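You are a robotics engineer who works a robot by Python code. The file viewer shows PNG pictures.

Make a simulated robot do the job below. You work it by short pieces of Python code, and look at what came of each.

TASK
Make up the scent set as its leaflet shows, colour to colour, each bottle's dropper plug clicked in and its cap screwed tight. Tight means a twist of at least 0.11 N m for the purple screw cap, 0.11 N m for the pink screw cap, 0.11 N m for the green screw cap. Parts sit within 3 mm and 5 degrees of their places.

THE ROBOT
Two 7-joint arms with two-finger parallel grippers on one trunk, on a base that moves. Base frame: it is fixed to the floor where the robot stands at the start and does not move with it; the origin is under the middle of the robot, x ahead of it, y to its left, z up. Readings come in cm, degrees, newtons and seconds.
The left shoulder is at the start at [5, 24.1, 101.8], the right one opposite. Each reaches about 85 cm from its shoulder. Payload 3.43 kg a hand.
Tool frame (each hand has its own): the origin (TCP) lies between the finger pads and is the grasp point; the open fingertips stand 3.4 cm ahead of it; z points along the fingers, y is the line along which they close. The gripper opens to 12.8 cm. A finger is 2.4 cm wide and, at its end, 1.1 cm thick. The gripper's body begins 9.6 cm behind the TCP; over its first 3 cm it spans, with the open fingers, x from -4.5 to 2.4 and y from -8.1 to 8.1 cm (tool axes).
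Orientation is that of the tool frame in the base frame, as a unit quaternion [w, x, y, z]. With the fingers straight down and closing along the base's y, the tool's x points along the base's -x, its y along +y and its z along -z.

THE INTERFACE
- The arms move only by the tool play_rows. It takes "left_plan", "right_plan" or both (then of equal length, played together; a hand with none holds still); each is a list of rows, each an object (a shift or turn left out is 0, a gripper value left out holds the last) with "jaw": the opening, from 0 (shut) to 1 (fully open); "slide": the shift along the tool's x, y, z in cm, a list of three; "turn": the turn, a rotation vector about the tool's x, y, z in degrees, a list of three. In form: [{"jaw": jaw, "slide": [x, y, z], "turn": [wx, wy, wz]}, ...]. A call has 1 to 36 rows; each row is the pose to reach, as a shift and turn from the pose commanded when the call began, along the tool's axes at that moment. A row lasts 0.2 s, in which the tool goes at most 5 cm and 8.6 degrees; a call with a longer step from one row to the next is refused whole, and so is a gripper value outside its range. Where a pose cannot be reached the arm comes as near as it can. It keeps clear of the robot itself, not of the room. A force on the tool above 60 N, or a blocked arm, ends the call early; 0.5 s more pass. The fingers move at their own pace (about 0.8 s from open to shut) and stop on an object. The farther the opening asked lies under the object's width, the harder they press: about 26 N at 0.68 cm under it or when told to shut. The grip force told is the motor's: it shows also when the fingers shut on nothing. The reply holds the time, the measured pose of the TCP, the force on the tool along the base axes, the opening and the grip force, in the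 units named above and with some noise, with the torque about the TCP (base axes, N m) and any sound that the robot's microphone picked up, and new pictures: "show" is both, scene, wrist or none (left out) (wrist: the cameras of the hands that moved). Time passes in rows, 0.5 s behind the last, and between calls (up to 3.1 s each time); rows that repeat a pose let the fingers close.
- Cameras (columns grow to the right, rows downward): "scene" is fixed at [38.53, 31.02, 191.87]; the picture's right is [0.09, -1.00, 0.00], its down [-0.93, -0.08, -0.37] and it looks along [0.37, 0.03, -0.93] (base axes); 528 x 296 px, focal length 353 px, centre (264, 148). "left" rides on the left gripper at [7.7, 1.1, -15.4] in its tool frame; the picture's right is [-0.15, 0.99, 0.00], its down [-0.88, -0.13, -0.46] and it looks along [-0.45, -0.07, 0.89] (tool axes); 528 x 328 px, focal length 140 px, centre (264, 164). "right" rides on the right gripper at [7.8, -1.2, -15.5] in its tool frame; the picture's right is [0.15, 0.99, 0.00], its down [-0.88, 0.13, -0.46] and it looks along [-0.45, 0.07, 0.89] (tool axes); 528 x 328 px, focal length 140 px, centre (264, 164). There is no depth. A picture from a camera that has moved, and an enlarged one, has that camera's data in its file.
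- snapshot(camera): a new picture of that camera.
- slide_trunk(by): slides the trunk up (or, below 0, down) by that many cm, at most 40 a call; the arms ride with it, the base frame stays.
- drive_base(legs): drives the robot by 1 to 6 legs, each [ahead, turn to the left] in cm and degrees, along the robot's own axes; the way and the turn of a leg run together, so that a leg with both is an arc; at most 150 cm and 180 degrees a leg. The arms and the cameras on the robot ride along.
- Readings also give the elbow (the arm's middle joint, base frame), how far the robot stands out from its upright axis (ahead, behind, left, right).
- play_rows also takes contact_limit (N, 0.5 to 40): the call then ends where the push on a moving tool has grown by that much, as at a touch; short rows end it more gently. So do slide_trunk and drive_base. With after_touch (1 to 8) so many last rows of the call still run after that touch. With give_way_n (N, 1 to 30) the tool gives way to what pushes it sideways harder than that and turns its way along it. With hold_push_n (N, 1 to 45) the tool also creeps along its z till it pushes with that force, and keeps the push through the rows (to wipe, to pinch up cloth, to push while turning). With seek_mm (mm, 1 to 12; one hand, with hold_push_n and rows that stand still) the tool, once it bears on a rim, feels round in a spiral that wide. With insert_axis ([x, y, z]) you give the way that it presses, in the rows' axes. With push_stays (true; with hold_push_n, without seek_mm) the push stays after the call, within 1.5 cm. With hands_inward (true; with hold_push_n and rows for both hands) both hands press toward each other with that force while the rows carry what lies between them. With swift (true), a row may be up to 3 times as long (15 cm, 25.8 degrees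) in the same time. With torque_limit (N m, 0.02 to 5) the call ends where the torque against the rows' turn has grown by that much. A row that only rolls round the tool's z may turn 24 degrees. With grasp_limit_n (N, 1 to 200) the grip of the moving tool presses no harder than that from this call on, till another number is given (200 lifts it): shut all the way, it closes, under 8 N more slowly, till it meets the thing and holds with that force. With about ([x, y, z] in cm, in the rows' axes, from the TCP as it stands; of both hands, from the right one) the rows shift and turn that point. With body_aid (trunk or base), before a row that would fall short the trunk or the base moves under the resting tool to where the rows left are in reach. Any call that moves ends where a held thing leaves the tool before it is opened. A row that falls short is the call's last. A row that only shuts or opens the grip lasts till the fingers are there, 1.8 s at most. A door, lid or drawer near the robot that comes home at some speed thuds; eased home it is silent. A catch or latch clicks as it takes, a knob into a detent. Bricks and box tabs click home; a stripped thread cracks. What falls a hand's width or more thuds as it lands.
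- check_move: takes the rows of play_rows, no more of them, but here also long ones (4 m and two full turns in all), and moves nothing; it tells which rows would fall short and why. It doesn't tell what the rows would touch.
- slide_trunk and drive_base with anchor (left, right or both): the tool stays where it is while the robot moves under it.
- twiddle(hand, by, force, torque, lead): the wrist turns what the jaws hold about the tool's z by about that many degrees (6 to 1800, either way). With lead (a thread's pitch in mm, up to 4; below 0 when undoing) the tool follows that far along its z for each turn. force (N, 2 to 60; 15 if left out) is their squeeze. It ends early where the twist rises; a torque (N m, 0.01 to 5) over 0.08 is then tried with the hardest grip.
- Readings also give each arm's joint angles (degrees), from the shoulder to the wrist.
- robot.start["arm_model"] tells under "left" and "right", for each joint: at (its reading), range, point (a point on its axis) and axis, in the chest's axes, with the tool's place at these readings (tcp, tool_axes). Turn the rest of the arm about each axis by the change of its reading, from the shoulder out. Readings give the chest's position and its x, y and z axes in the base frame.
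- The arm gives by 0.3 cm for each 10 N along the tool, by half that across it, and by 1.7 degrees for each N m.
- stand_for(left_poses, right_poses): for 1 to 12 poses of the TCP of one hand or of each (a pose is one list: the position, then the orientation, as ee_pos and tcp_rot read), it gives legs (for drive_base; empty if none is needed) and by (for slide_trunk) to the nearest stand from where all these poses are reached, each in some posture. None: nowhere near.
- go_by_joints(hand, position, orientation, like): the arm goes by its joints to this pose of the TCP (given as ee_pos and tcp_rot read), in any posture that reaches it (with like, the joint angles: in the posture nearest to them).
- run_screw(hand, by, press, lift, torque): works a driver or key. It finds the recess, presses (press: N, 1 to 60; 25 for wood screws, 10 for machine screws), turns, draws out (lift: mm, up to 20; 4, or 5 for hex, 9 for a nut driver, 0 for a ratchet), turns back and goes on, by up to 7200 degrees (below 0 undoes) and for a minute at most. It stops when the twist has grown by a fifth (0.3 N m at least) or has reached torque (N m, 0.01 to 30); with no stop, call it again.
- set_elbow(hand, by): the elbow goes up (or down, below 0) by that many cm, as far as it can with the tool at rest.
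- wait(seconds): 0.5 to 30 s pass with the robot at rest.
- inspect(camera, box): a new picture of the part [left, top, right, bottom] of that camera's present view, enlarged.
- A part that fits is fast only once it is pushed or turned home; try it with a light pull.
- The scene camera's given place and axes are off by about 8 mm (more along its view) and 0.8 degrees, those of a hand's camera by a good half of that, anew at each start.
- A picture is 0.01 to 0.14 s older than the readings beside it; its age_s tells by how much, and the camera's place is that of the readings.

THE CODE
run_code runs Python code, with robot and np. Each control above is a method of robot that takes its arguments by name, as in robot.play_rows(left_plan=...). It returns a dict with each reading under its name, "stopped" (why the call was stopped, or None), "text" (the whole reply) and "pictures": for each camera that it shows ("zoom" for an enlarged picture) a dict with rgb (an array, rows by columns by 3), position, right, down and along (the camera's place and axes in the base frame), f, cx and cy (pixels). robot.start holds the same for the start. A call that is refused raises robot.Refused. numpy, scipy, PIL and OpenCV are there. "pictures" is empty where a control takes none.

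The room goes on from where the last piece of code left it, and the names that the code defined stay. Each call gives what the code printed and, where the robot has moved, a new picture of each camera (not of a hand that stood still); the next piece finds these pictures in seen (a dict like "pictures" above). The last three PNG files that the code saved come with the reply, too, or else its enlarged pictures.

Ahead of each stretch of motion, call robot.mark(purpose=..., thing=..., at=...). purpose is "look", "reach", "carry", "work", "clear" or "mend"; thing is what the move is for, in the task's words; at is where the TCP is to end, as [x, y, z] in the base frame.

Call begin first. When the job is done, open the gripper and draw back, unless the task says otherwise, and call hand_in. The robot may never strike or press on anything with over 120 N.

Request:
begin()

```text
The code runs in /workdir/runs/start0.
clock: 0.0
left_ee_pos: [37.78, 42.79, 105.03]
left_tcp_rot: [0.0, 0.0, 1.0, 0.0]
left_ft_force: [0.0, -0.3, 1.1]
left_torque: [0.02, 0.0, 0.0]
left_grip_width: 12.79
left_grasp_force: 0.1
left_joint angles: [114.9, -17.6, 70.7, 89.2, 64.1, 115.2, 98.4]
left_elbow: [32.05, 16.36, 115.15]
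right_ee_pos: [43.84, -4.09, 104.68]
right_tcp_rot: [0.0, 0.0, 1.0, 0.0]
right_ft_force: [-0.1, 0.1, 0.2]
right_torque: [0.03, 0.0, 0.01]
right_grip_width: 12.8
right_grasp_force: 0.1
right_joint angles: [114.0, 12.1, -74.2, 74.4, -71.0, 115.2, -110.1]
right_elbow: [32.67, -28.7, 114.7]
trunk travel left (down, up): [-18.9, 21.2]
robot x, y, heading: [0.23, 0.12, -0.2]
stands out: [48.3, 28.0, 50.9, 35.6]
chest position: [-0.05, -0.05, 101.79]
chest axes: [[1.0, 0.0, 0.0], [0.0, 1.0, 0.0], [0.0, 0.0, 1.0]]
at 0 s; pictures: scene, right, left
```

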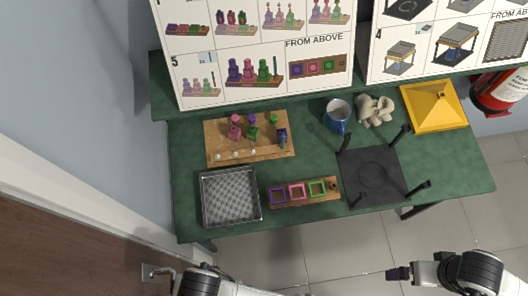

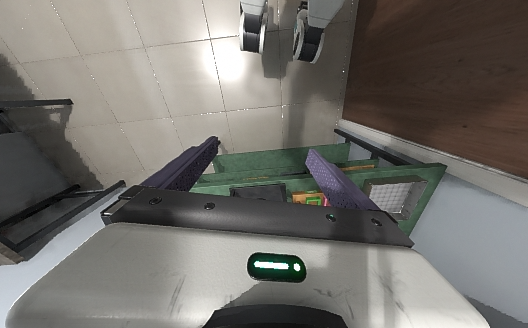

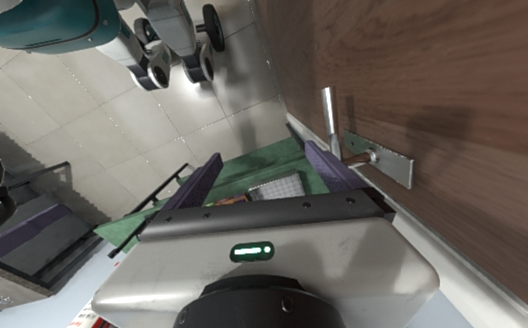

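```python
from PIL import Image
import json
print(robot.start.keys())
print(json.dumps(robot.start['arm_model'])[:3000])
def zoom(cam, box, name):
    r = robot.inspect(camera=cam, box=box)
    p = r['pictures']['zoom']
    Image.fromarray(np.array(p['rgb']).astype(np.uint8)).save(name)
    print(name, np.array(p['rgb']).shape, {k:v for k,v in p.items() if k!='rgb'})
    return p
z1 = zoom('scene',[150,0,360,118],'z1.png')
z2 = zoom('scene',[195,100,305,170],'z2.png')
z3 = zoom('scene',[255,160,355,220],'z3.png')
```

```text
dict_keys(['stopped', 'text', 'clock', 'left_ee_pos', 'left_tcp_rot', 'left_ft_force', 'left_torque', 'left_grip_width', 'left_grasp_force', 'left_joint angles', 'left_elbow', 'right_ee_pos', 'right_tcp_rot', 'right_ft_force', 'right_torque', 'right_grip_width', 'right_grasp_force', 'right_joint angles', 'right_elbow', 'trunk travel left (down, up)', 'robot x, y, heading', 'stands out', 'chest position', 'chest axes', 'pictures', 'arm_model'])
{"left": {"at": [114.87, -17.58, 70.71, 89.2, 64.13, 115.16, 98.37], "range": [[-66.0, 170.0], [-23.0, 147.0], [-147.0, 147.0], [2.0, 144.0], [-164.0, 164.0], [-115.0, 115.0], [-172.0, 172.0]], "point": [[5.0, 17.68, 0.0], [5.0, 24.12, 0.0], [13.04, 21.31, 3.73], [32.05, 16.55, 13.27], [35.04, 24.52, 18.14], [37.73, 42.78, 26.81], [37.73, 42.78, 21.31]], "axis": [[0.0, -1.0, 0.0], [-0.4205, 0.0, 0.9073], [-0.8649, 0.3021, -0.4009], [-0.4874, -0.3149, 0.8144], [-0.1319, -0.8954, -0.4252], [-0.9893, 0.1457, 0.0001], [0.0, 0.0, 1.0]], "slides": [false, false, false, false, false, false, false], "tcp": [37.73, 42.78, 3.21], "tool_axes": [[-1.0, 0.0001, 0.0], [0.0001, 1.0, 0.0], [0.0, 0.0, -1.0]]}, "right": {"at": [114.04, 12.11, -74.23, 74.4, -70.99, 115.16, -110.09], "range": [[-66.0, 170.0], [-23.0, 147.0], [-147.0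, 147.0], [2.0, 144.0], [-164.0, 164.0], [-115.0, 115.0], [-172.0, 172.0]], "point": [[5.0, -17.67, 0.0], [5.0, -24.11, 0.0], [13.3, -26.07, 3.7], [32.83, -28.73, 13.01], [37.5, -21.49, 17.68], [43.84, -4.15, 26.36], [43.84, -4.15, 20.86]], "axis": [[0.0, -1.0, 0.0], [0.4073, 0.0, -0.9133], [0.893, -0.2097, 0.3983], [-0.444, -0.2657, 0.8557], [0.311, 0.8499, 0.4253], [-0.9391, 0.3437, 0.0], [0.0, 0.0001, -1.0]], "slides": [false, false, false, false, false, false, false], "tcp": [43.84, -4.14, 2.76], "tool_axes": [[-1.0, 0.0003, 0.0], [0.0003, 1.0, 0.0001], [0.0, 0.0001, -1.0]]}}
z1.png (296, 528, 3) {'position': array([ 38.53,  31.02, 191.87]), 'right': array([ 0.0871, -0.9962,  0.    ]), 'down': array([-0.9259, -0.081 , -0.3689]), 'along': array([ 0.3675,  0.0321, -0.9295]), 'f': 885.7, 'cx': 286.6, 'cy': 371.3, 'age_s': 0.05}
z2.png (296, 528, 3) {'position': array([ 38.53,  31.02, 191.87]), 'right': array([ 0.0871, -0.9962,  0.    ]), 'down': array([-0.9259, -0.081 , -0.3689]), 'along': array([ 0.3675,  0.0321, -0.9295]), 'f': 1493.0, 'cx': 323.2, 'cy': 203.0, 'age_s': 0.05}
z3.png (296, 528, 3) {'position': array([ 38.53,  31.02, 191.87]), 'right': array([ 0.0871, -0.9962,  0.    ]), 'down': array([-0.9259, -0.081 , -0.3689]), 'along': array([ 0.3675,  0.0321, -0.9295]), 'f': 1741.8, 'cx': 61.7, 'cy': -59.2, 'age_s': 0.05}
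at 0 s; pictures: z1.png, z2.png, z3.png
```

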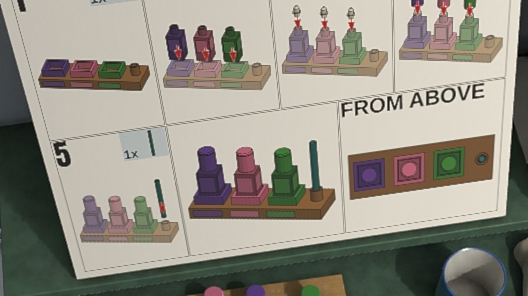

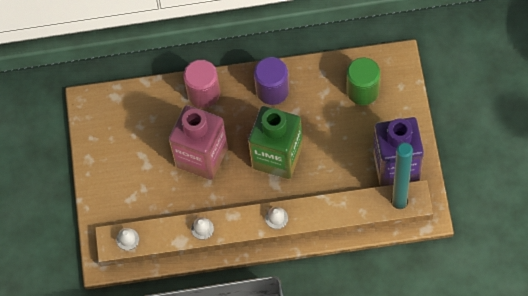

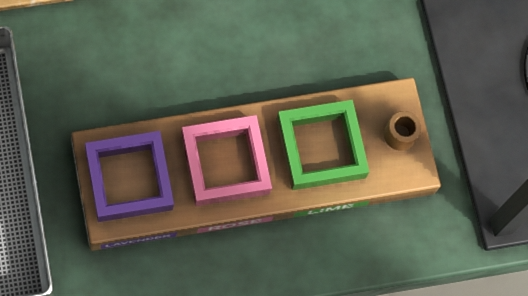

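```python
def zoom(cam, box, name=None, up=2, verbose=False):
    r = robot.inspect(camera=cam, box=box)
    p = r['pictures']['zoom']
    if name:
        im = Image.fromarray(np.array(p['rgb']).astype(np.uint8))
        im = im.resize((im.width*up, im.height*up), Image.LANCZOS)
        im.save(name)
    if verbose: print(name, np.array(p['rgb']).shape, {k:v for k,v in p.items() if k!='rgb'})
    return p
a = zoom('scene',[150,0,262,63],'z1.png')
a = zoom('scene',[255,0,360,59],'z2.png')
a = zoom('scene',[170,45,290,112],'z3.png')
```

```text
at 0 s; pictures: z1.png, z2.png, z3.png
```

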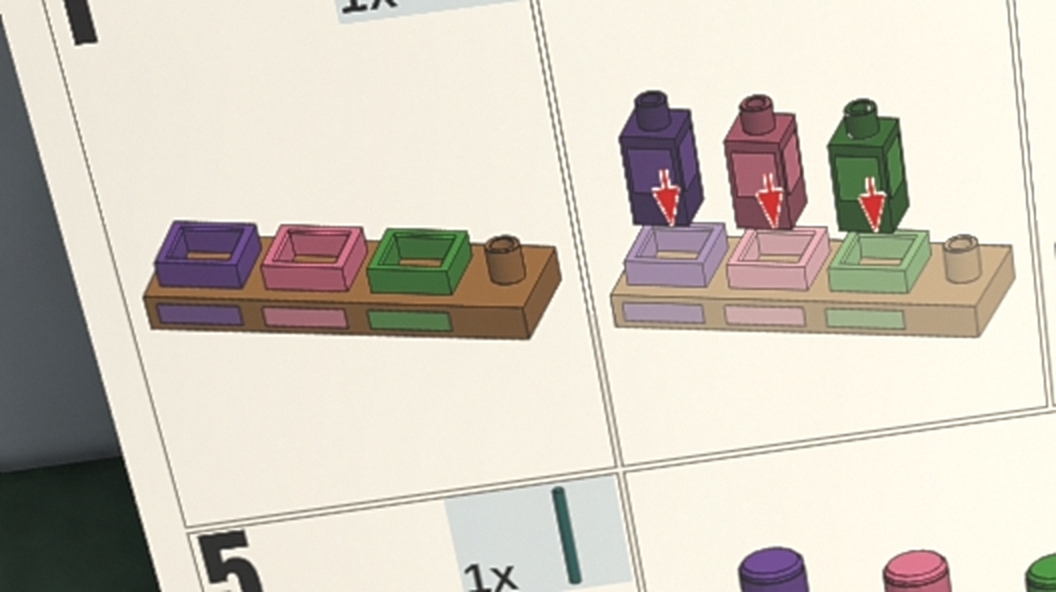

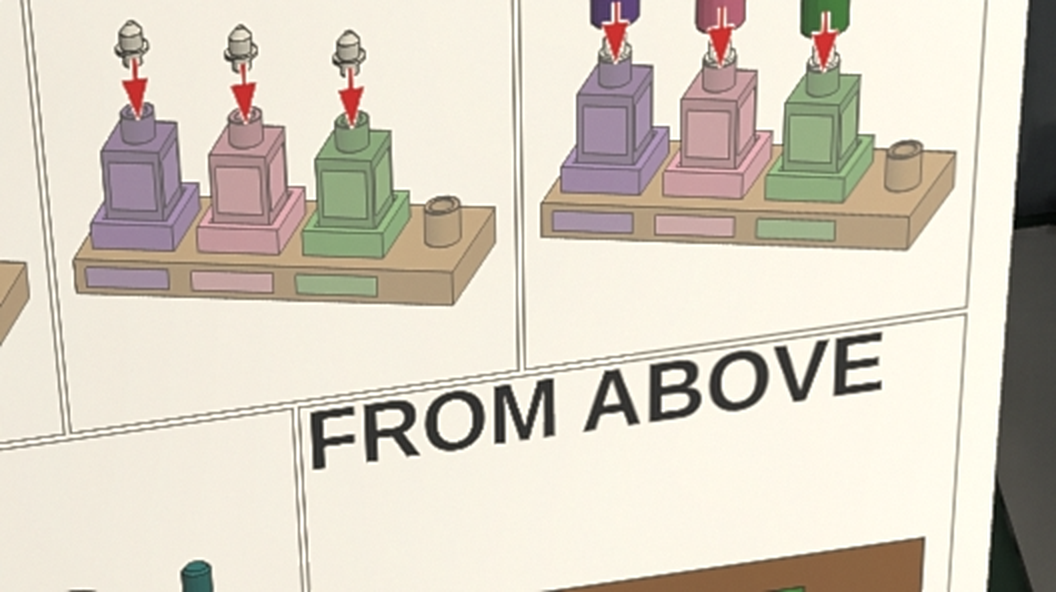

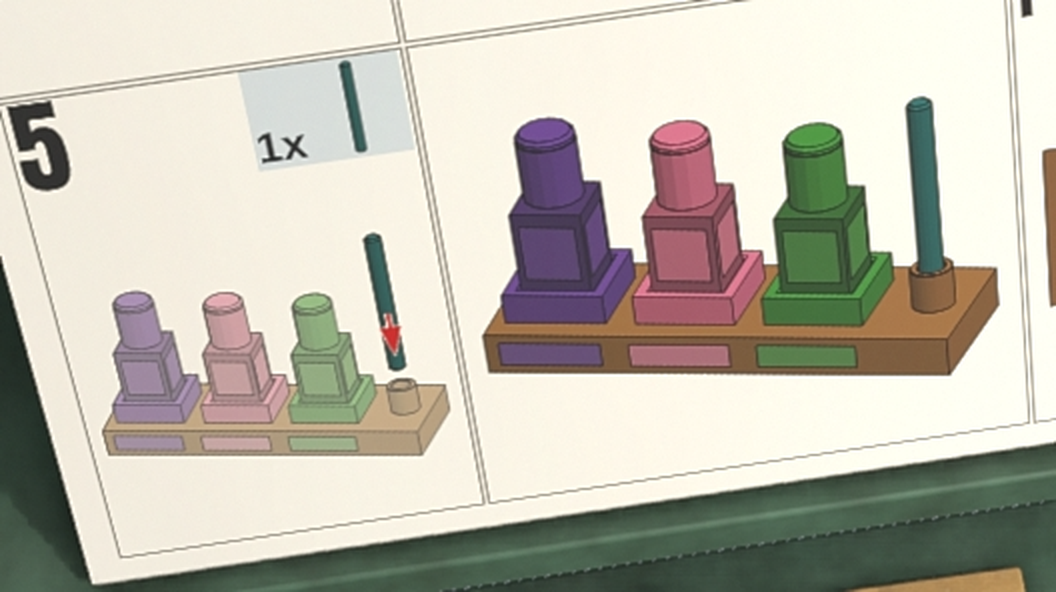

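```python
zA = zoom('scene',[205,110,293,159],'z1.png',verbose=True)
zB = zoom('scene',[205,128,293,177],'z2.png',verbose=True)
zC = zoom('scene',[260,165,348,214],'z3.png',verbose=True)
for c in ['left','right']:
    print({k:v for k,v in robot.start['pictures'][c].items() if k!='rgb'})
```

```text
z1.png (296, 528, 3) {'position': array([ 38.53,  31.02, 191.87]), 'right': array([ 0.0871, -0.9962,  0.    ]), 'down': array([-0.9259, -0.081 , -0.3689]), 'along': array([ 0.3675,  0.0321, -0.9295]), 'f': 2118.4, 'cx': 354.0, 'cy': 229.0, 'age_s': 0.05}
z2.png (296, 528, 3) {'position': array([ 38.53,  31.02, 191.87]), 'right': array([ 0.0871, -0.9962,  0.    ]), 'down': array([-0.9259, -0.081 , -0.3689]), 'along': array([ 0.3675,  0.0321, -0.9295]), 'f': 2118.4, 'cx': 354.0, 'cy': 121.0, 'age_s': 0.05}
z3.png (296, 528, 3) {'position': array([ 38.53,  31.02, 191.87]), 'right': array([ 0.0871, -0.9962,  0.    ]), 'down': array([-0.9259, -0.081 , -0.3689]), 'along': array([ 0.3675,  0.0321, -0.9295]), 'f': 2118.4, 'cx': 24.0, 'cy': -101.0, 'age_s': 0.05}
{'position': array([ 30.01,  43.91, 120.4 ]), 'right': array([1.453e-01, 9.894e-01, 9.000e-04]), 'down': array([ 0.8809, -0.1298,  0.455 ]), 'along': array([ 0.4503, -0.0653, -0.8905]), 'f': 139.7, 'cx': 264.0, 'cy': 164.0, 'age_s': 0.052}
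{'position': array([ 36.  ,  -5.41, 120.04]), 'right': array([-0.1472,  0.9891,  0.001 ]), 'down': array([0.8803, 0.1305, 0.4562]), 'along': array([ 0.4511,  0.068 , -0.8899]), 'f': 139.7, 'cx': 264.0, 'cy': 164.0, 'age_s': 0.037}
at 0 s; pictures: z1.png, z2.png, z3.png
```

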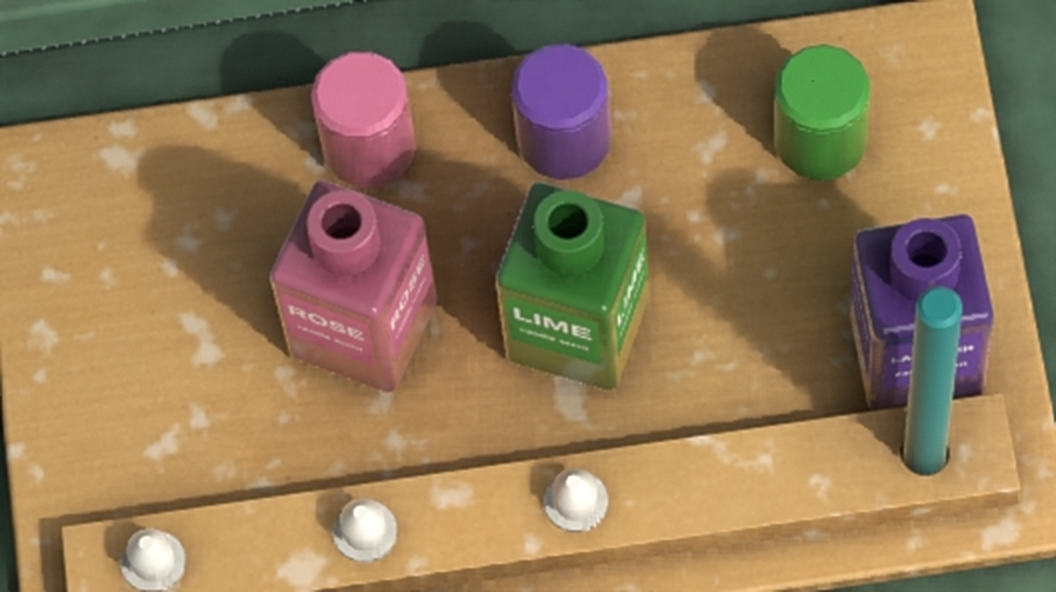

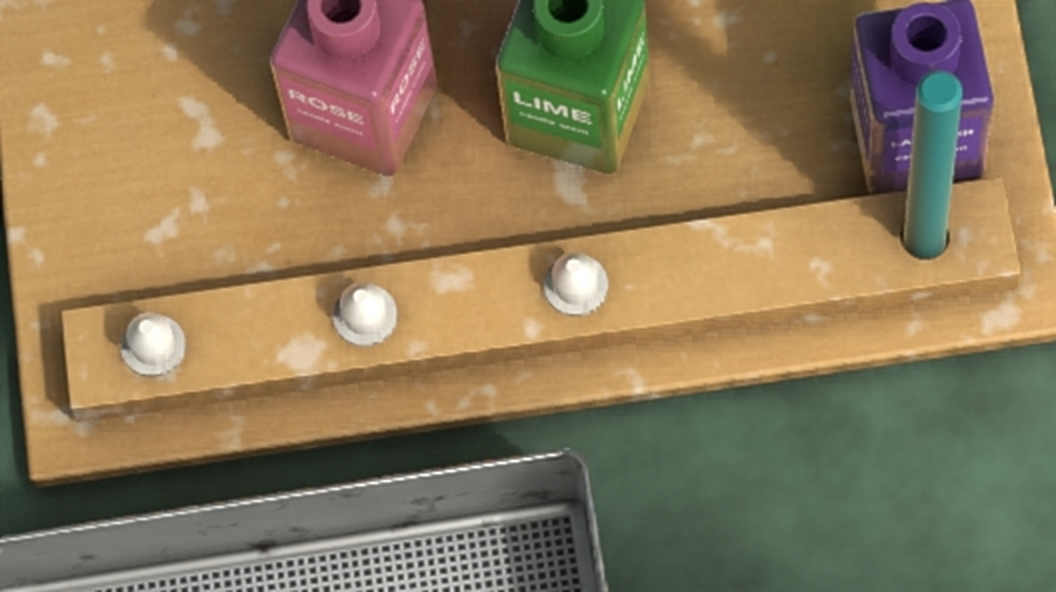

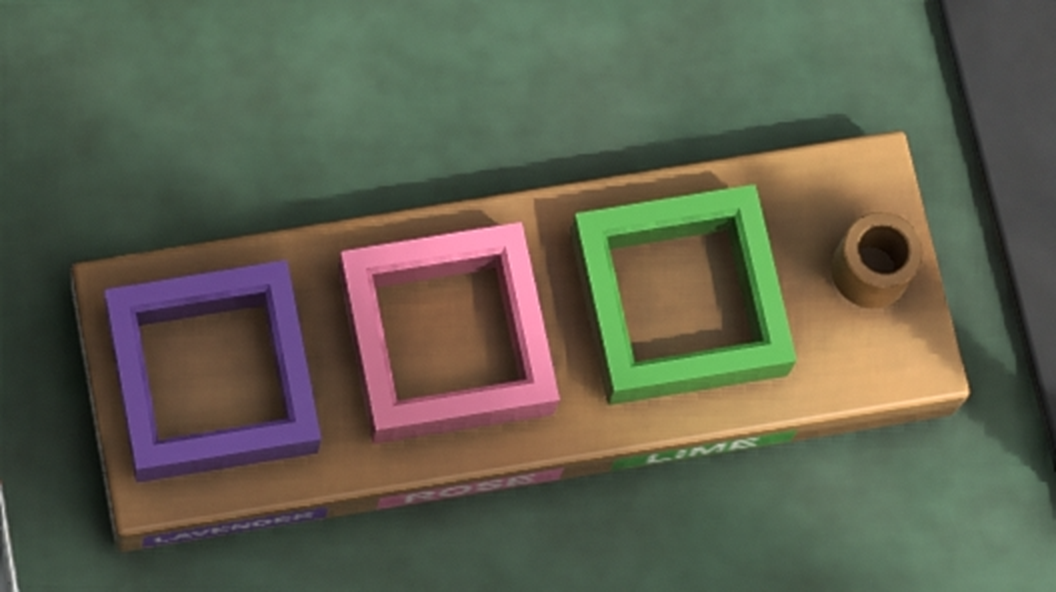

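```python
hR = zoom('right',[270,170,358,225],'z1.png',verbose=True)
hR2 = zoom('right',[350,160,450,230],'z2.png',verbose=True)
hL = zoom('left',[205,150,315,218],'z3.png',verbose=True)
```

```text
z1.png (328, 528, 3) {'position': array([ 36.  ,  -5.41, 120.04]), 'right': array([-0.1472,  0.9891,  0.001 ]), 'down': array([0.8803, 0.1305, 0.4562]), 'along': array([ 0.4511,  0.068 , -0.8899]), 'f': 833.2, 'cx': -34.2, 'cy': -35.8, 'age_s': 0.037}
z2.png (328, 528, 3) {'position': array([ 36.  ,  -5.41, 120.04]), 'right': array([-0.1472,  0.9891,  0.001 ]), 'down': array([0.8803, 0.1305, 0.4562]), 'along': array([ 0.4511,  0.068 , -0.8899]), 'f': 654.7, 'cx': -373.3, 'cy': 18.7, 'age_s': 0.037}
z3.png (328, 528, 3) {'position': array([ 30.01,  43.91, 120.4 ]), 'right': array([1.453e-01, 9.894e-01, 9.000e-04]), 'down': array([ 0.8809, -0.1298,  0.455 ]), 'along': array([ 0.4503, -0.0653, -0.8905]), 'f': 670.7, 'cx': 283.2, 'cy': 68.0, 'age_s': 0.052}
at 0 s; pictures: z1.png, z2.png, z3.png
```

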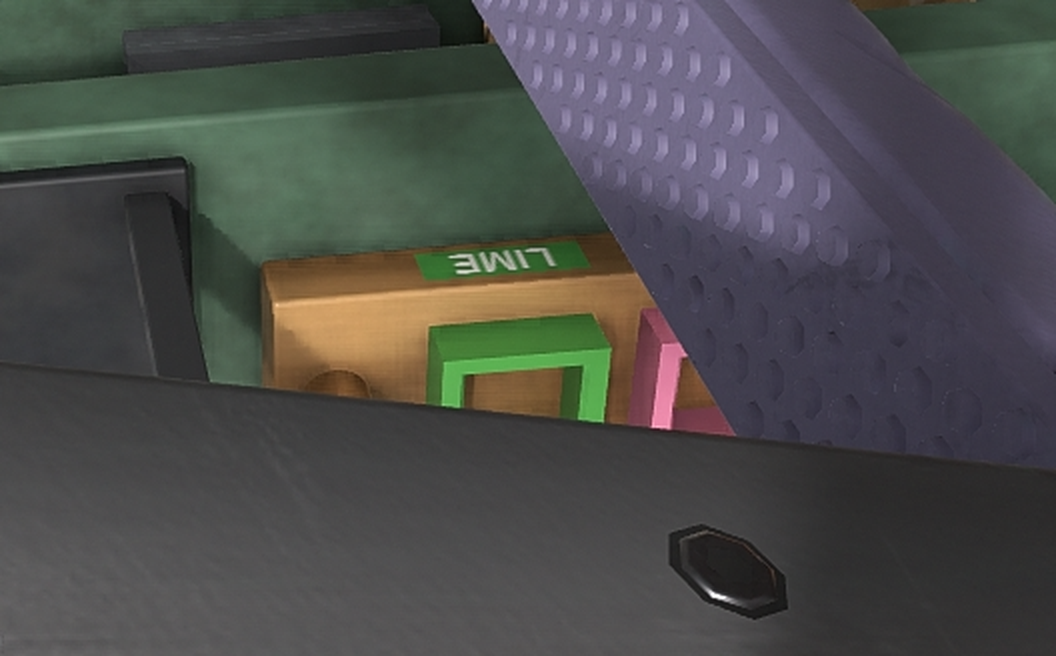

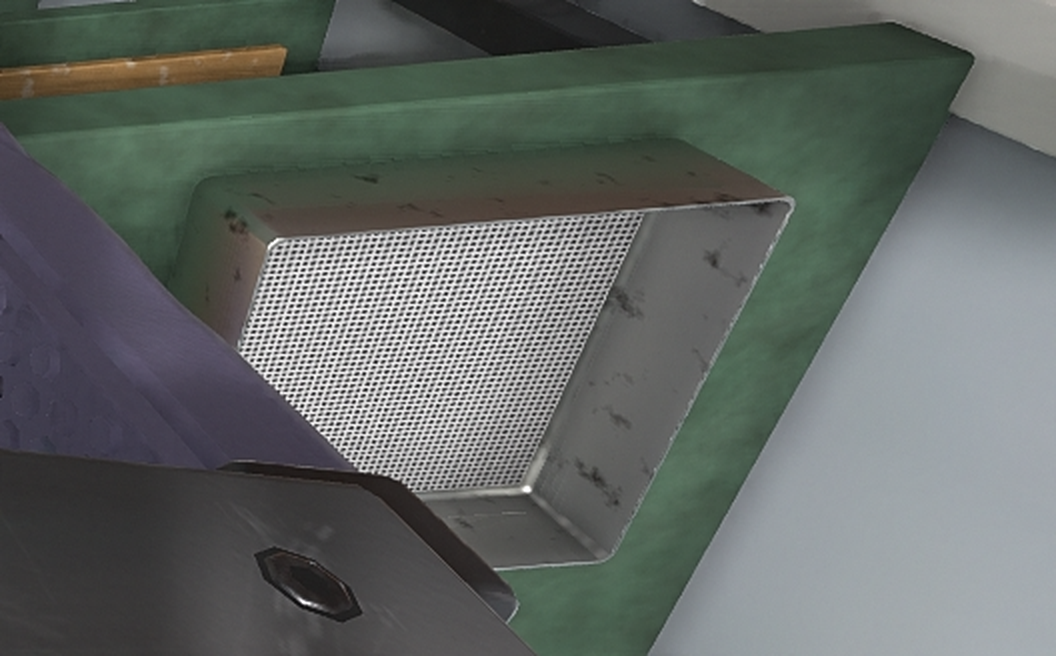

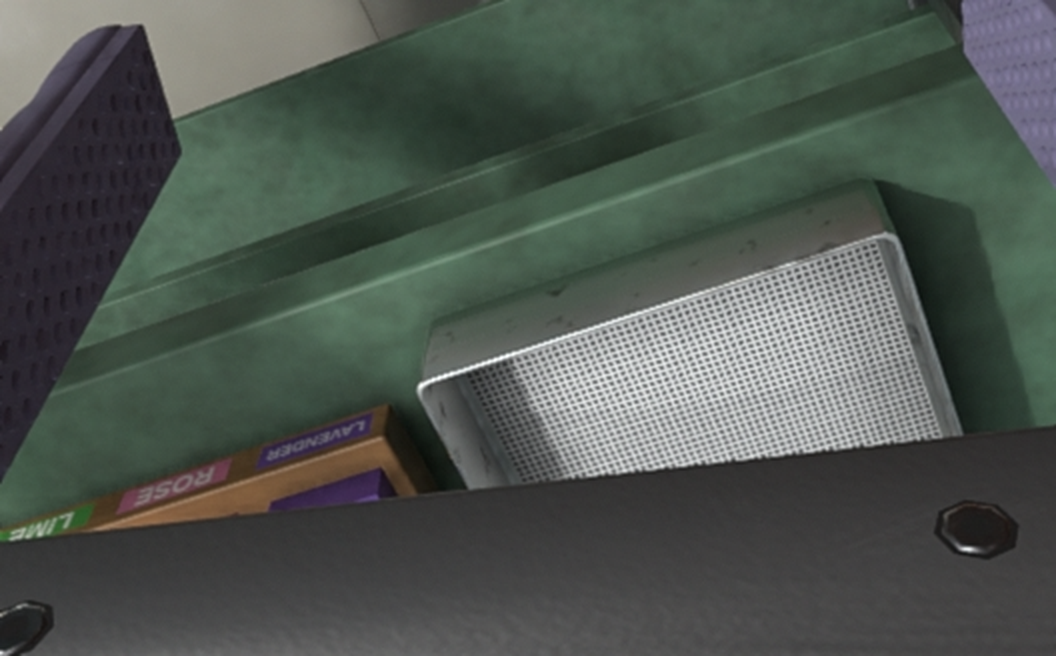

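```python
from scipy.spatial.transform import Rotation as Rot
np.set_printoptions(precision=3, suppress=True, linewidth=160)
def ray(p,u,v,up=2):
    u=u/up; v=v/up
    d = np.array(p['along'])+np.array(p['right'])*(u-p['cx'])/p['f']+np.array(p['down'])*(v-p['cy'])/p['f']
    return np.array(p['position'],float), d/np.linalg.norm(d)
def tri(*rays):
    A=np.zeros((3,3)); b=np.zeros(3)
    for o,d in rays:
        M=np.eye(3)-np.outer(d,d); A+=M; b+=M@o
    x=np.linalg.solve(A,b)
    return x,[round(float(np.linalg.norm(np.cross(x-o,d))),2) for o,d in rays]
def onz(p,u,v,z,up=2):
    o,d=ray(p,u,v,up); return o+d*(z-o[2])/d[2]
def proj(p,X,up=2):
    d=np.array(X,float)-np.array(p['position']); w=d@np.array(p['along'])
    return np.array([p['cx']+p['f']*(d@np.array(p['right']))/w, p['cy']+p['f']*(d@np.array(p['down']))/w])*up
print('stand FR top',tri(ray(zC,968,393),ray(hR,274,303)))
print('stand FR bot',tri(ray(zC,960,410),ray(hR,263,263)))
print('green FR top',tri(ray(zC,795,360),ray(hR,441,363)))
print('green FL top',tri(ray(zC,611,390),ray(hR,610,347)))
print('stand FL top',tri(ray(zC,116,535),ray(hL,383,436)))
print('stand FL bot',tri(ray(zC,121,551),ray(hL,389,406)))
print('tray FL rim',tri(ray(hR2,793,200),ray(hL,893,235)))
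print('tray FR rim',tri(ray(hR2,272,241),ray(hL,419,386)))
S0=robot.start['pictures']['scene']
print('table FL',tri(ray(hR2,975,57),ray(S0,177,237,1)))
```

```text
stand FR top (array([67.125,  9.251, 81.01 ]), [0.47, 0.47])
stand FR bot (array([67.03 ,  9.16 , 79.328]), [0.52, 0.52])
green FR top (array([67.246, 14.048, 82.625]), [0.39, 0.39])
green FL top (array([66.026, 18.81 , 82.533]), [0.39, 0.39])
stand FL top (array([62.22 , 31.649, 79.609]), [0.45, 0.45])
stand FL bot (array([62.238, 31.565, 77.705]), [0.54, 0.54])
tray FL rim (array([53.879, 51.16 , 82.546]), [0.39, 0.39])
tray FR rim (array([58.189, 34.5  , 82.111]), [0.21, 0.21])
table FL (array([49.986, 59.782, 78.067]), [1.09, 1.09])
at 0 s; pictures: none, as the robot has not moved
```

```python
zt=78.5
for n,(u,v) in dict(FL=(177,237),FR=(497,188),BL=(166,120),shelfFL=(150,115),shelfFR=(528,62)).items(): print('table',n,onz(S0,u,v,zt,1))
socks={'purple':[(106,289),(288,261),(320,440),(135,470)],'pink':[(341,251),(522,222),(559,400),(374,431)],'green':[(575,212),(755,184),(795,360),(611,390)]}
for n,c in socks.items():
    P=np.array([onz(zC,u,v,82) for u,v in c]); print(n,P.mean(0),[round(np.linalg.norm(P[i]-P[(i+1)%4]),2) for i in range(4)], np.degrees(np.arctan2(*(P[0]-P[3]+P[1]-P[2])[[1,0]])))
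P=np.array([onz(zC,u,v,82) for u,v in [(603,236),(739,211),(768,341),(631,365)]]);print([round(np.linalg.norm(P[i]-P[(i+1)%4]),2) for i in range(4)])
print('tube',onz(zC,883,249,82.3))
for n,c in dict(pink=[(317,181),(423,216),(382,312),(270,275)],green=[(533,182),(645,209),(611,308),(498,279)],purple=[(853,230),(972,213),(993,314),(872,331)]).items():
    P=np.array([onz(zA,u,v,84.5) for u,v in c]); print(n,P.mean(0),[round(np.linalg.norm(P[i]-P[(i+1)%4]),2) for i in range(4)], np.degrees(np.arctan2(*(P[0]-P[3]+P[1]-P[2])[[1,0]])))
for n,(u,v,z) in dict(pcap=(360,95,82.3),vcap=(560,85,82.3),gcap=(823,85,82.3),pl1=(153,560,81),pl2=(365,530,81),pl3=(576,500,81),rodb=(926,455,81),rodt=(938,307,89)).items(): print(n,onz(zA,u,v,z))
# heights from vertical edges
def height(p,b,t,zb):
    B=onz(p,*b,zb); o,d=ray(p,*t)
    x,_=tri((B,np.array([0,0,1.])),(o,d)); return x[2]-zb,_
print('bottle',height(zA,(611,390),(611,308),79.3), height(zA,(392,390),(382,312),79.3))
print('cap',height(zA,(563,178),(560,125),79.3),height(zA,(820,179),(823,126),79.3))
print('rod',height(zA,(926,455),(938,307),81))
```

```text
table FL [51.022 59.531 78.5  ]
table FR [ 75.891 -43.032  78.5  ]
table BL [91.012 70.69  78.5  ]
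table shelfFL [92.479 76.785 78.5  ]
table shelfFR [127.391 -62.548  78.5  ]
purple [66.27  29.073 82.   ] [np.float64(4.93), np.float64(4.91), np.float64(4.94), np.float64(4.94)] 13.618906365449197
pink [67.875 22.88  82.   ] [np.float64(4.94), np.float64(4.93), np.float64(4.98), np.float64(4.95)] 13.85740346769935
green [69.5   16.691 82.   ] [np.float64(4.94), np.float64(4.9), np.float64(4.98), np.float64(4.93)] 13.716926057897757
[np.float64(3.75), np.float64(3.62), np.float64(3.73), np.float64(3.58)]
tube [70.889 11.47  82.3  ]
pink [86.437 45.258 84.5  ] [np.float64(3.18), np.float64(3.11), np.float64(3.33), np.float64(3.12)] -16.342594718843003
green [87.025 39.062 84.5  ] [np.float64(3.25), np.float64(3.15), np.float64(3.26), np.float64(3.11)] -12.165687743627943
purple [87.039 29.283 84.5  ] [np.float64(3.37), np.float64(3.12), np.float64(3.39), np.float64(3.1)] 14.210287821857095
pcap [92.184 45.769 82.3  ]
vcap [93.005 40.063 82.3  ]
gcap [93.665 32.509 82.3  ]
pl1 [77.969 50.001 81.   ]
pl2 [79.372 44.216 81.   ]
pl3 [80.78  38.426 81.   ]
rodb [82.99  28.741 81.   ]
rodt [84.021 28.877 89.   ]
bottle (np.float64(5.85481874356033), [0.06, 0.06]) (np.float64(5.549258255357756), [0.06, 0.06])
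cap (np.float64(3.516134122980205), [0.01, 0.01]) (np.float64(3.521593581646826), [0.0, 0.0])
rod (np.float64(10.310956716234301), [0.09, 0.09])
at 0 s; pictures: none, as the robot has not moved
```

```python
TH=np.radians(13.7); U=np.array([np.cos(TH),np.sin(TH),0]); V=np.array([-np.sin(TH),np.cos(TH),0]); Z=np.array([0,0,1.])
def uv(X): X=np.array(X,float); return np.array([X@U,X@V,X[2]])
def xy(u,v,z): return u*U+v*V+z*Z
L0=robot.start['pictures']['left']; R0=robot.start['pictures']['right']
for pt in [(252,52),(308,62)]: print('wheel R',onz(R0,*pt,5,1))
for pt in [(152,90),(203,83),(215,52)]: print('wheel L',onz(L0,*pt,5,1))
print('handle',[ (uv(x),e) for x,e in [tri(ray(L0,375,157,1),ray(S0,152,272,1))]])
print('door floor',uv(onz(L0,282,100,0,1)),uv(onz(L0,255,0,0,1)),uv(onz(R0,343,118,0,1)),uv(onz(R0,360,0,0,1)))
o,d=ray(S0,150,115,1)
for z in [80,85,90,95,100]: print(z,uv(onz(S0,150,115,z,1)),uv(onz(S0,149,51,z,1)),uv(onz(S0,181,111,z,1)),uv(onz(S0,352,90,z,1)))
def quat(Rm): q=Rot.from_matrix(Rm).as_quat(); return [q[3],q[0],q[1],q[2]]
def mat(q): return Rot.from_quat([q[1],q[2],q[3],q[0]]).as_matrix()
Rdown=np.diag([-1.,1,-1])
def Ryaw(deg): return Rot.from_euler('z',deg,degrees=True).as_matrix()@Rdown
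poses=[list(xy(100.4,22.6,84))+quat(Ryaw(13.7)),list(xy(98.7,9.4,84))+quat(Ryaw(13.7)),list(xy(71.3,12.5,86))+quat(Ryaw(13.7)),list(xy(71.6,-5.6,92))+quat(Ryaw(13.7)),list(xy(87.6,30,84))+quat(Ryaw(13.7)),list(xy(100.4,22.6,96))+quat(Ryaw(13.7))]
poses=[[float(x) for x in p] for p in poses]
print(robot.stand_for(left_poses=poses)['text'])
a=zoom('left',[0,0,264,164],'z1.png')
a=zoom('scene',[100,180,300,296],'z2.png')
a=zoom('scene',[130,30,250,140],'z3.png')
```

```text
wheel R [ 13.829 -16.549   5.   ]
wheel R [13.607 21.334  5.   ]
wheel L [ 16.474 -36.584   5.   ]
wheel L [17.627  1.73   5.   ]
wheel L [ 1.804 15.577  5.   ]
handle [(array([ 52.357,  46.653, 103.161]), [0.09, 0.09])]
door floor [49.681 46.804  0.   ] [-8.681 49.342  0.   ] [58.426 49.643 -0.   ] [-10.389  48.519   0.   ]
80 [107.197  52.278  80.   ] [134.788  51.738  80.   ] [107.128  41.327  80.   ] [106.303 -20.869  80.   ]
85 [104.407  50.881  85.   ] [130.765  50.365  85.   ] [104.341  40.419  85.   ] [103.553 -18.997  85.   ]
90 [101.617  49.483  90.   ] [126.742  48.992  90.   ] [101.555  39.511  90.   ] [100.803 -17.126  90.   ]
95 [98.828 48.086 95.   ] [122.72   47.619  95.   ] [98.768 38.603 95.   ] [ 98.053 -15.254  95.   ]
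100 [ 96.038  46.688 100.   ] [118.697  46.245 100.   ] [ 95.982  37.695 100.   ] [ 95.304 -13.382 100.   ]
legs: [[0.0, 31.0], [43.73, 0.0], [0.0, -46.0]]
by: 0.0
at 0 s; pictures: scene, z1.png, z2.png, z3.png
```

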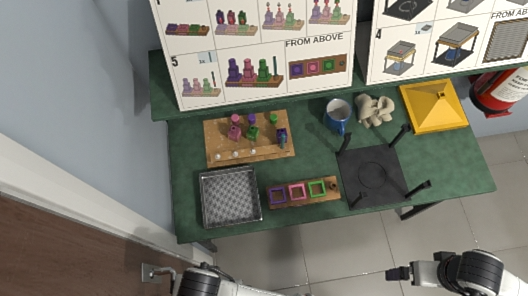

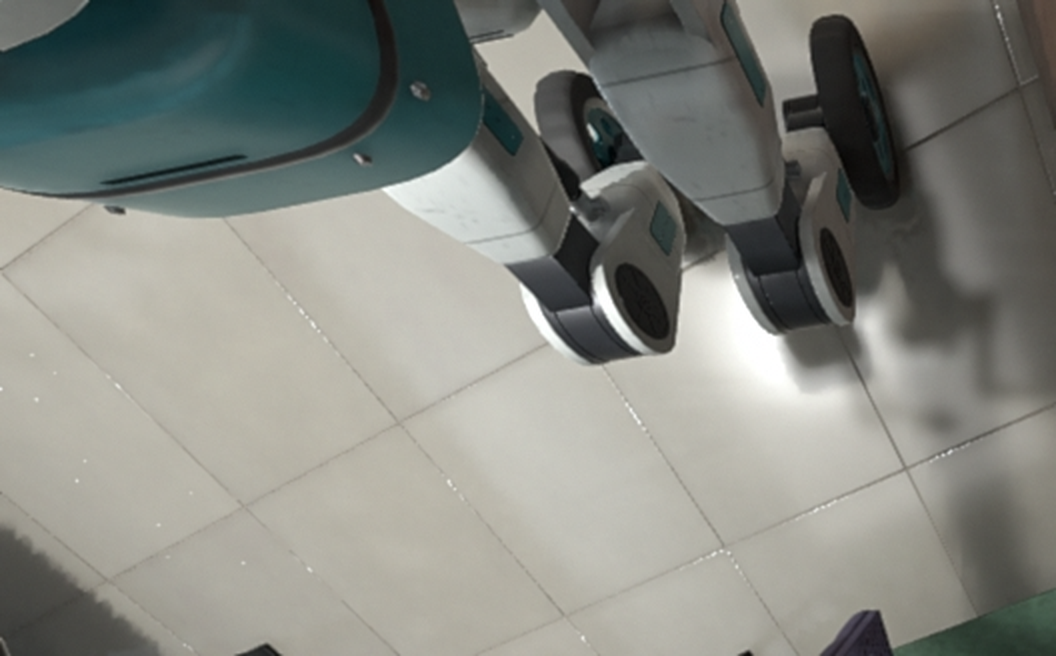

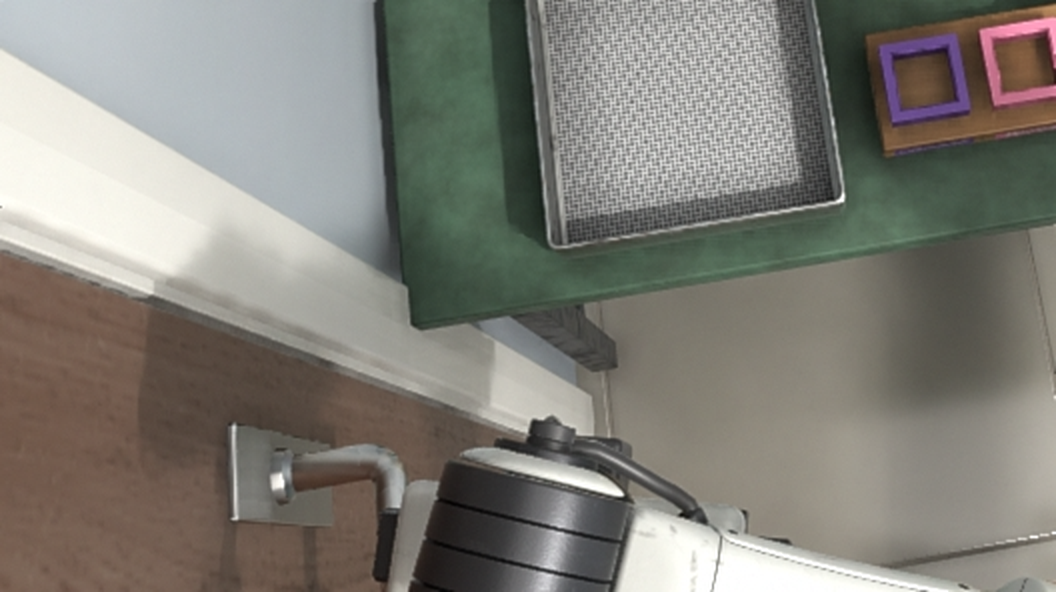

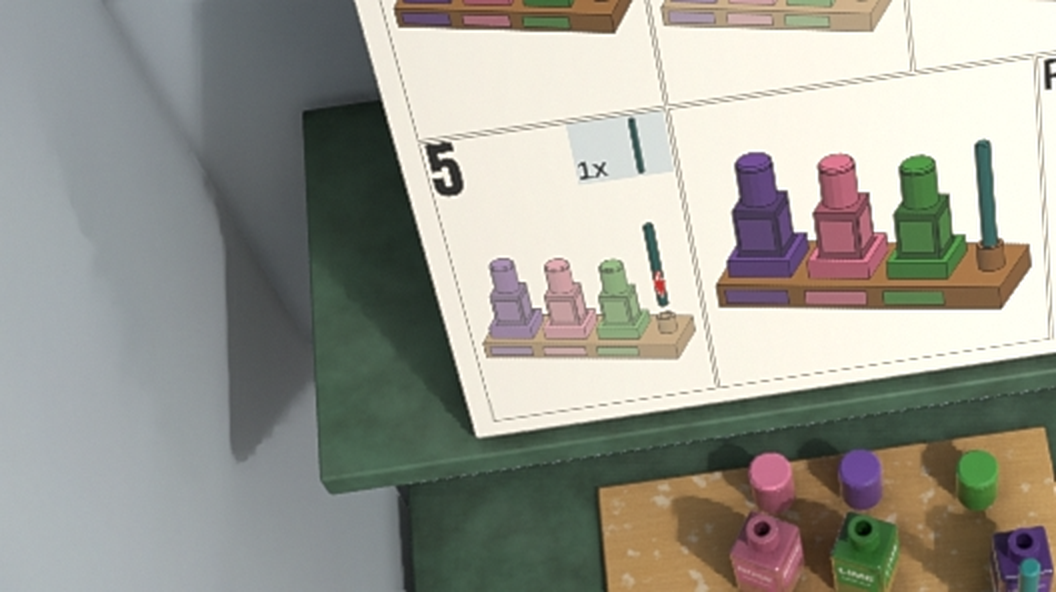

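```python
print('rknee',tri(ray(R0,252,52,1),ray(L0,152,90,1)))
print('lknee',tri(ray(R0,308,62,1),ray(L0,201,83,1)))
for pt in [(20,50),(50,54),(90,48),(118,35)]:
    o,d=ray(L0,*pt,1)
    print(pt,[ (o+d*(y-o[1])/d[1]).round(1) for y in (10,0,-10)])
print('posts',height(S0,(349*2,208*2),(362*2,193*2),79),height(S0,(406*2,196*2),(428*2,184*2),79),height(S0,(388*2,149*2),(406*2,127*2),79),height(S0,(339*2,156*2),(348*2,135*2),79))
for pt in [(349,208),(406,196),(388,149),(339,156)]: print(uv(onz(S0,*pt,79,1)))
print('mug',uv(onz(S0,339,110,88,1)))
print('tray',[uv(onz(S0,*pt,82.5,1)).round(1) for pt in [(203,228),(263,219),(252,165),(198,173)]])
AM=robot.start['arm_model']
def fk(hand,q,full=False):
    m=AM[hand]; T=np.eye(4); pts=[]; axs=[]
    for i in range(7):
        a=np.array(m['axis'][i]); a=a/np.linalg.norm(a); p=np.array(m['point'][i])
        pts.append(T[:3,:3]@p+T[:3,3]); axs.append(T[:3,:3]@a)
        Rm=Rot.from_rotvec(a*np.radians(q[i]-m['at'][i])).as_matrix()
        Ti=np.eye(4); Ti[:3,:3]=Rm; Ti[:3,3]=p-Rm@p
        T=T@Ti
    P=T[:3,:3]@np.array(m['tcp'])+T[:3,3]; Rm=T[:3,:3]@np.array(m['tool_axes']).T
    return (P,Rm,np.array(pts),np.array(axs)) if full else (P,Rm)
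print(fk('left',np.zeros(7),True))
print(fk('right',np.zeros(7),True))
```

```text
rknee (array([ 20.329, -13.306,  38.396]), [0.06, 0.06])
lknee (array([20.779, 13.321, 39.65 ]), [0.42, 0.42])
(20, 50) [array([19.5, 10. , 95. ]), array([16.4,  0. , 87.5]), array([ 13.3, -10. ,  80. ])]
(50, 54) [array([19.3, 10. , 91.7]), array([16.2,  0. , 83.3]), array([ 13. , -10. ,  74.8])]
(90, 48) [array([16.8, 10. , 84.2]), array([13. ,  0. , 73.6]), array([  9.1, -10. ,  62.9])]
(118, 35) [array([12.2, 10. , 75. ]), array([ 6.9,  0. , 61.6]), array([  1.7, -10. ,  48.2])]
posts (np.float64(17.763394388398993), [0.26, 0.26]) (np.float64(15.84586188160749), [0.26, 0.26]) (np.float64(17.30690260581541), [0.17, 0.17]) (np.float64(16.900914482717354), [0.37, 0.37])
[64.359 -9.693 79.   ]
[ 65.393 -29.021  79.   ]
[ 82.249 -27.819  79.   ]
[ 82.292 -10.594  79.   ]
mug [ 95.137 -11.783  88.   ]
tray [array([64.5, 36.9, 82.5]), array([64.4, 18.3, 82.5]), array([82.4, 19.2, 82.5]), array([82.3, 36.9, 82.5])]
(array([  5.001,  24.119, -84.595]), array([[-1.,  0., -0.],
       [ 0.,  1.,  0.],
       [ 0.,  0., -1.]]), array([[  5.   ,  17.68 ,   0.   ],
       [  5.   ,  24.12 ,   0.   ],
       [  5.003,  24.118,  -9.298],
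       [  6.999,  24.116, -31.002],
       [  5.002,  24.117, -40.603],
       [  5.001,  24.116, -60.995],
       [  5.001,  24.117, -66.495]]), array([[ 0., -1.,  0.],
       [ 1.,  0., -0.],
       [ 0.,  0.,  1.],
       [ 0., -1., -0.],
       [ 0.,  0.,  1.],
       [-0., -1.,  0.],
       [ 0., -0.,  1.]]))
(array([  5.   , -24.107, -84.595]), array([[-1., -0.,  0.],
       [-0.,  1.,  0.],
       [-0.,  0., -1.]]), array([[  5.   , -17.67 ,   0.   ],
       [  5.   , -24.11 ,   0.   ],
       [  4.998, -24.12 ,  -9.296],
       [  7.007, -24.119, -31.002],
       [  5.001, -24.116, -40.594],
       [  4.997, -24.119, -60.995],
       [  4.998, -24.118, -66.495]]), array([[ 0., -1.,  0.],
       [-1.,  0.,  0.],
       [-0.,  0., -1.],
       [ 0., -1., -0.],
       [-0.,  0., -1.],
       [ 0., -1., -0.],
       [ 0.,  0., -1.]]))
at 0 s; pictures: none, as the robot has not moved
```

```python
LIM=np.array(AM['left']['range'])
def jac(hand,q):
    P,Rm,pts,axs=fk(hand,q,True)
    J=np.zeros((6,7))
    for i in range(7): J[:3,i]=np.cross(axs[i],P-pts[i])/100; J[3:,i]=axs[i]
    return P,Rm,J,pts
def rotm(a,deg): return Rot.from_rotvec(np.array(a,float)*np.radians(deg)).as_matrix()
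def ik_all(P,Rm,branch=1,step=4):
    # left arm, chest frame; sweep swivel
    S=np.array([5,24.12,0]); W=P-Rm[:,2]*23.6; d=np.linalg.norm(W-S)
    q4s=np.linspace(7.6,144,600); c=np.cos(np.radians(q4s)); s=np.sin(np.radians(q4s))
    wx=2+(-2*c+30*s); wz=-31+(-2*s-30*c); ds=np.hypot(wx,wz)
    if d>ds.max() or d<ds.min(): return []
    q4=np.interp(-d,-ds,q4s); w0=np.array([np.interp(q4,q4s,wx),0,np.interp(q4,q4s,wz)]); w0/=np.linalg.norm(w0)
    e0=np.array([2,0,-31.]); n0=e0-(e0@w0)*w0; n0/=np.linalg.norm(n0); B0=np.c_[w0,n0,np.cross(w0,n0)]
    w=(W-S)/d; dn=-Z-(-Z@w)*w; dn/=np.linalg.norm(dn); sd=np.cross(dn,w)  # sd: to the right
    out=[]
    for ph in range(-180,180,step):
        n=dn*np.cos(np.radians(ph))+sd*np.sin(np.radians(ph)); R3=np.c_[w,n,np.cross(w,n)]@B0.T
        a,b,c3=Rot.from_matrix(R3).as_euler('YXZ',degrees=True)
        R4=R3@rotm([0,-1,0],q4); Rw=R4.T@Rm@Rdown.T
        e,f,g=Rot.from_matrix(Rw).as_euler('ZYZ',degrees=True)
        wr=lambda x:(x+180)%360-180
        q=np.array([-a,b,c3,q4,e,-f,g]) if branch<0 else np.array([-a,b,c3,q4,wr(e+180),f,wr(g+180)])
        m=np.minimum(q-LIM[:,0],LIM[:,1]-q).min()
        if m>-0.3: out.append((ph,m,q,S+R3@e0))
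    return out
targets={'vb':(91.5,7.8,85.5,14),'vb^':(91.5,7.8,98,14),'pb':(94.7,23.5,85.5,-17),'gb':(93.8,17.3,85.5,-12),'pcap':(100.4,22.6,84,0),'pcap^':(100.4,22.6,96,0),'gcap':(98.7,9.4,84,0),'pl1':(87.6,30,84.5,14),'vs':(71.3,12.5,86.5,14),'gs':(71.3,-0.2,86.5,14),'gs^':(71.3,-0.2,98,14),'tube':(71.6,-5.6,92,14),'tube^':(71.6,-5.6,104,14)}
def evalstand(bx,by,hd,cz,branch=1,verbose=True):
    Rb=rotm(Z,hd); C=np.array([bx,by,cz]); worst=99
    if verbose: print('shoulder',uv(C+Rb@[5,24.1,0]),'knee',uv(C+Rb@[24,17,0]),'wheel',uv(C+Rb@[10,24,0]),'Lhand',uv(C+Rb@[37.8,42.8,3.2]),'Rhand',uv(C+Rb@[43.8,-4,3]))
    for n,(u,v,z,yaw) in targets.items():
        sol=[s for s in ik_all(Rb.T@(xy(u,v,z)-C),Rb.T@Ryaw(yaw),branch) if (s[0]>0 or branch<0)]
        if not sol:
            if verbose: print(n,'none')
            worst=-1; continue
        b=max(sol,key=lambda s:s[1]); worst=min(worst,b[1])
        if verbose: print(n,'sw',sol[0][0],sol[-1][0],'best',b[0],round(b[1]),b[2].round(),'elb',uv(C+Rb@b[3]).round(),'low',uv(C+Rb@sol[0][3]).round())
    return worst
import warnings; warnings.filterwarnings('ignore')
print([ (s[0],s[2].round()) for s in ik_all(np.array([37.73,42.78,3.21]),Rdown)][:3])
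evalstand(29,-6.4,-25,118)
print(); evalstand(24,-7.5,-35,118)
print(); evalstand(34,-3,-10,118,-1)
```

```text
[(-100, array([ 168.,   58., -145.,   89.,  -57.,  108., -162.])), (-96, array([ 164.,   60., -139.,   89.,  -60.,  110., -161.])), (-92, array([ 160.,   62., -133.,   89.,  -62.,  113., -159.]))]
shoulder [ 45.63    2.596 118.   ] knee [ 56.019 -14.825 118.   ] wheel [ 49.469  -0.608 118.   ] Lhand [ 82.92   -3.318 121.2  ] Rhand [ 58.341 -43.594 121.   ]
vb sw 36 168 best 116 30 [ 99.   7. 116.  87.  79.  64. 130.] elb [ 73. -12. 122.] low [68. -6. 98.]
vb^ sw 60 176 best 132 30 [121.   7. 116.  89.  55.  65. 138.] elb [ 70. -10. 133.] low [ 72. -12. 110.]
pb sw 16 176 best 104 40 [ 89.  32. 107.  63.  83.  75.  94.] elb [ 77.   1. 117.] low [ 70.   9. 100.]
gb sw 24 176 best 104 40 [ 90.  21. 107.  74.  85.  74.  99.] elb [ 76.  -5. 117.] low [70.  3. 98.]
pcap sw 16 152 best 92 34 [ 78.  40. 103.  36.  91.  80. 128.] elb [ 76.   6. 113.] low [ 73.  10. 106.]
pcap^ sw 16 176 best 124 35 [107.  40. 111.  42.  57.  80. 128.] elb [ 76.   6. 124.] low [ 75.  10. 110.]
gcap sw 16 156 best 100 39 [ 85.  16. 105.  61.  87.  75. 127.] elb [ 75.  -7. 115.] low [ 71.   2. 100.]
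pl1 sw 16 176 best 100 40 [ 86.  36. 107.  74.  89.  75. 109.] elb [ 77.   3. 116.] low [67. 11. 97.]
vs sw 56 176 best 72 12 [ 67.  -8.  94. 132. 112. 100.  96.] elb [ 67. -17. 106.] low [ 64. -14.  99.]
gs sw 120 156 best 136 9 [121. -13. 137. 135.  93.  42. 108.] elb [ 63. -18. 133.] low [ 61. -23. 127.]
gs^ sw 136 172 best 148 7 [149. -15. 134. 137.  52.  42. 138.] elb [ 55. -13. 143.] low [ 55. -18. 140.]
tube sw 140 148 best 144 2 [137. -19. 145. 134.  71.  38. 136.] elb [ 57. -18. 139.] low [ 56. -19. 138.]
tube^ sw 148 156 best 152 2 [162. -20. 145. 131.  35.  50. 163.] elb [ 48. -11. 146.] low [ 48. -13. 145.]

shoulder [ 42.946  -0.821 118.   ] knee [ 50.152 -19.781 118.   ] wheel [ 46.171  -4.643 118.   ] Lhand [ 78.643 -13.12  121.2  ] Rhand [ 47.444 -48.516 121.   ]
vb sw 28 176 best 104 40 [ 90.  22. 107.  77.  86.  73. 130.] elb [ 72. -13. 118.] low [67. -5. 98.]
vb^ sw 56 176 best 116 38 [111.  21. 101.  80.  67.  77. 133.] elb [ 70. -12. 128.] low [ 71. -11. 110.]
pb sw 16 176 best 100 37 [ 83.  52. 108.  45.  84.  78. 101.] elb [ 74.   3. 115.] low [ 69.   8. 104.]
gb sw 16 176 best 104 39 [ 88.  39. 108.  61.  83.  75. 104.] elb [ 74.  -4. 117.] low [ 68.   4. 101.]
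pcap none
pcap^ none
gcap sw 16 160 best 100 39 [ 83.  36. 107.  47.  85.  76. 132.] elb [ 73.  -5. 114.] low [ 70.   1. 103.]
pl1 sw 16 176 best 100 37 [ 83.  55. 110.  59.  87.  76. 115.] elb [ 73.   4. 115.] low [ 66.  11. 100.]
vs sw 52 176 best 80 20 [ 74.  11. 101. 124. 107.  92.  93.] elb [ 68. -17. 109.] low [ 63. -14.  98.]
gs sw 56 176 best 112 14 [102.  -8. 116. 130.  97.  64. 108.] elb [ 61. -25. 123.] low [ 55. -23.  99.]
gs^ sw 68 176 best 128 12 [128. -10. 109. 132.  66.  59. 121.] elb [ 57. -22. 136.] low [ 60. -25. 110.]
tube sw 60 172 best 140 13 [131.  -7. 129. 131.  71.  43. 129.] elb [ 57. -21. 137.] low [ 53. -26. 103.]
tube^ sw 72 164 best 152 12 [155. -11. 127. 127.  35.  51. 156.] elb [ 49. -14. 145.] low [ 57. -29. 115.]

shoulder [ 46.587   9.091 118.   ] knee [ 61.131  -5.048 118.   ] wheel [ 51.126   6.989 118.   ] Lhand [ 84.138  13.03  121.2  ] Rhand [ 70.82  -32.235 121.   ]
vb sw -124 148 best -100 40 [  87.   66. -102.   90.   89.  -75.   49.] elb [ 71.  28. 117.] low [ 72.  25. 125.]
vb^ sw -116 156 best -100 29 [ 115.   65. -117.   93.  100.  -86.   48.] elb [ 70.  29. 123.] low [ 70.  27. 129.]
pb sw -120 160 best -104 39 [  90.   76. -108.   74.   95.  -73.   -9.] elb [ 67.  32. 117.] low [ 68.  31. 122.]
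gb sw -120 156 best -100 39 [ 84.  73. -99.  82.  90. -76.   7.] elb [ 68.  31. 117.] low [ 70.  29. 123.]
pcap sw -132 152 best -104 41 [  82.   63. -100.   53.   98.  -74.   -1.] elb [ 72.  27. 115.] low [ 73.  25. 120.]
pcap^ sw -120 164 best 116 35 [ 104.   12.  110.   57. -114.  -79.  -54.] elb [ 77.   5. 124.] low [ 71.  27. 125.]
gcap sw -132 148 best -104 42 [  86.   56. -105.   67.   95.  -73.   21.] elb [ 74.  24. 116.] low [ 75.  20. 123.]
pl1 sw -100 168 best -92 35 [-26.  82.  16.  87.  83. -80.  18.] elb [ 59.  37. 114.] low [ 60.  37. 116.]
vs sw -92 152 best -92 7 [-58.  80.  42. 137.  74. -82.  64.] elb [ 57.  38. 115.] low [ 57.  38. 115.]
gs sw -120 -56 best -112 10 [ 114.   60. -136.  134.   81.  -64.   95.] elb [ 72.  27. 124.] low [ 72.  25. 127.]
gs^ sw -116 -68 best -108 8 [ 136.   62. -133.  136.  104.  -76.   88.] elb [ 68.  29. 128.] low [ 67.  28. 132.]
tube sw -128 -60 best -116 13 [ 122.   48. -132.  131.   96.  -64.   98.] elb [ 73.  22. 128.] low [ 72.  19. 133.]
tube^ sw -132 -72 best -116 16 [ 141.   49. -127.  128.  118.  -76.   88.] elb [ 69.  24. 134.] low [ 65.  21. 140.]
at 0 s; pictures: none, as the robot has not moved
```

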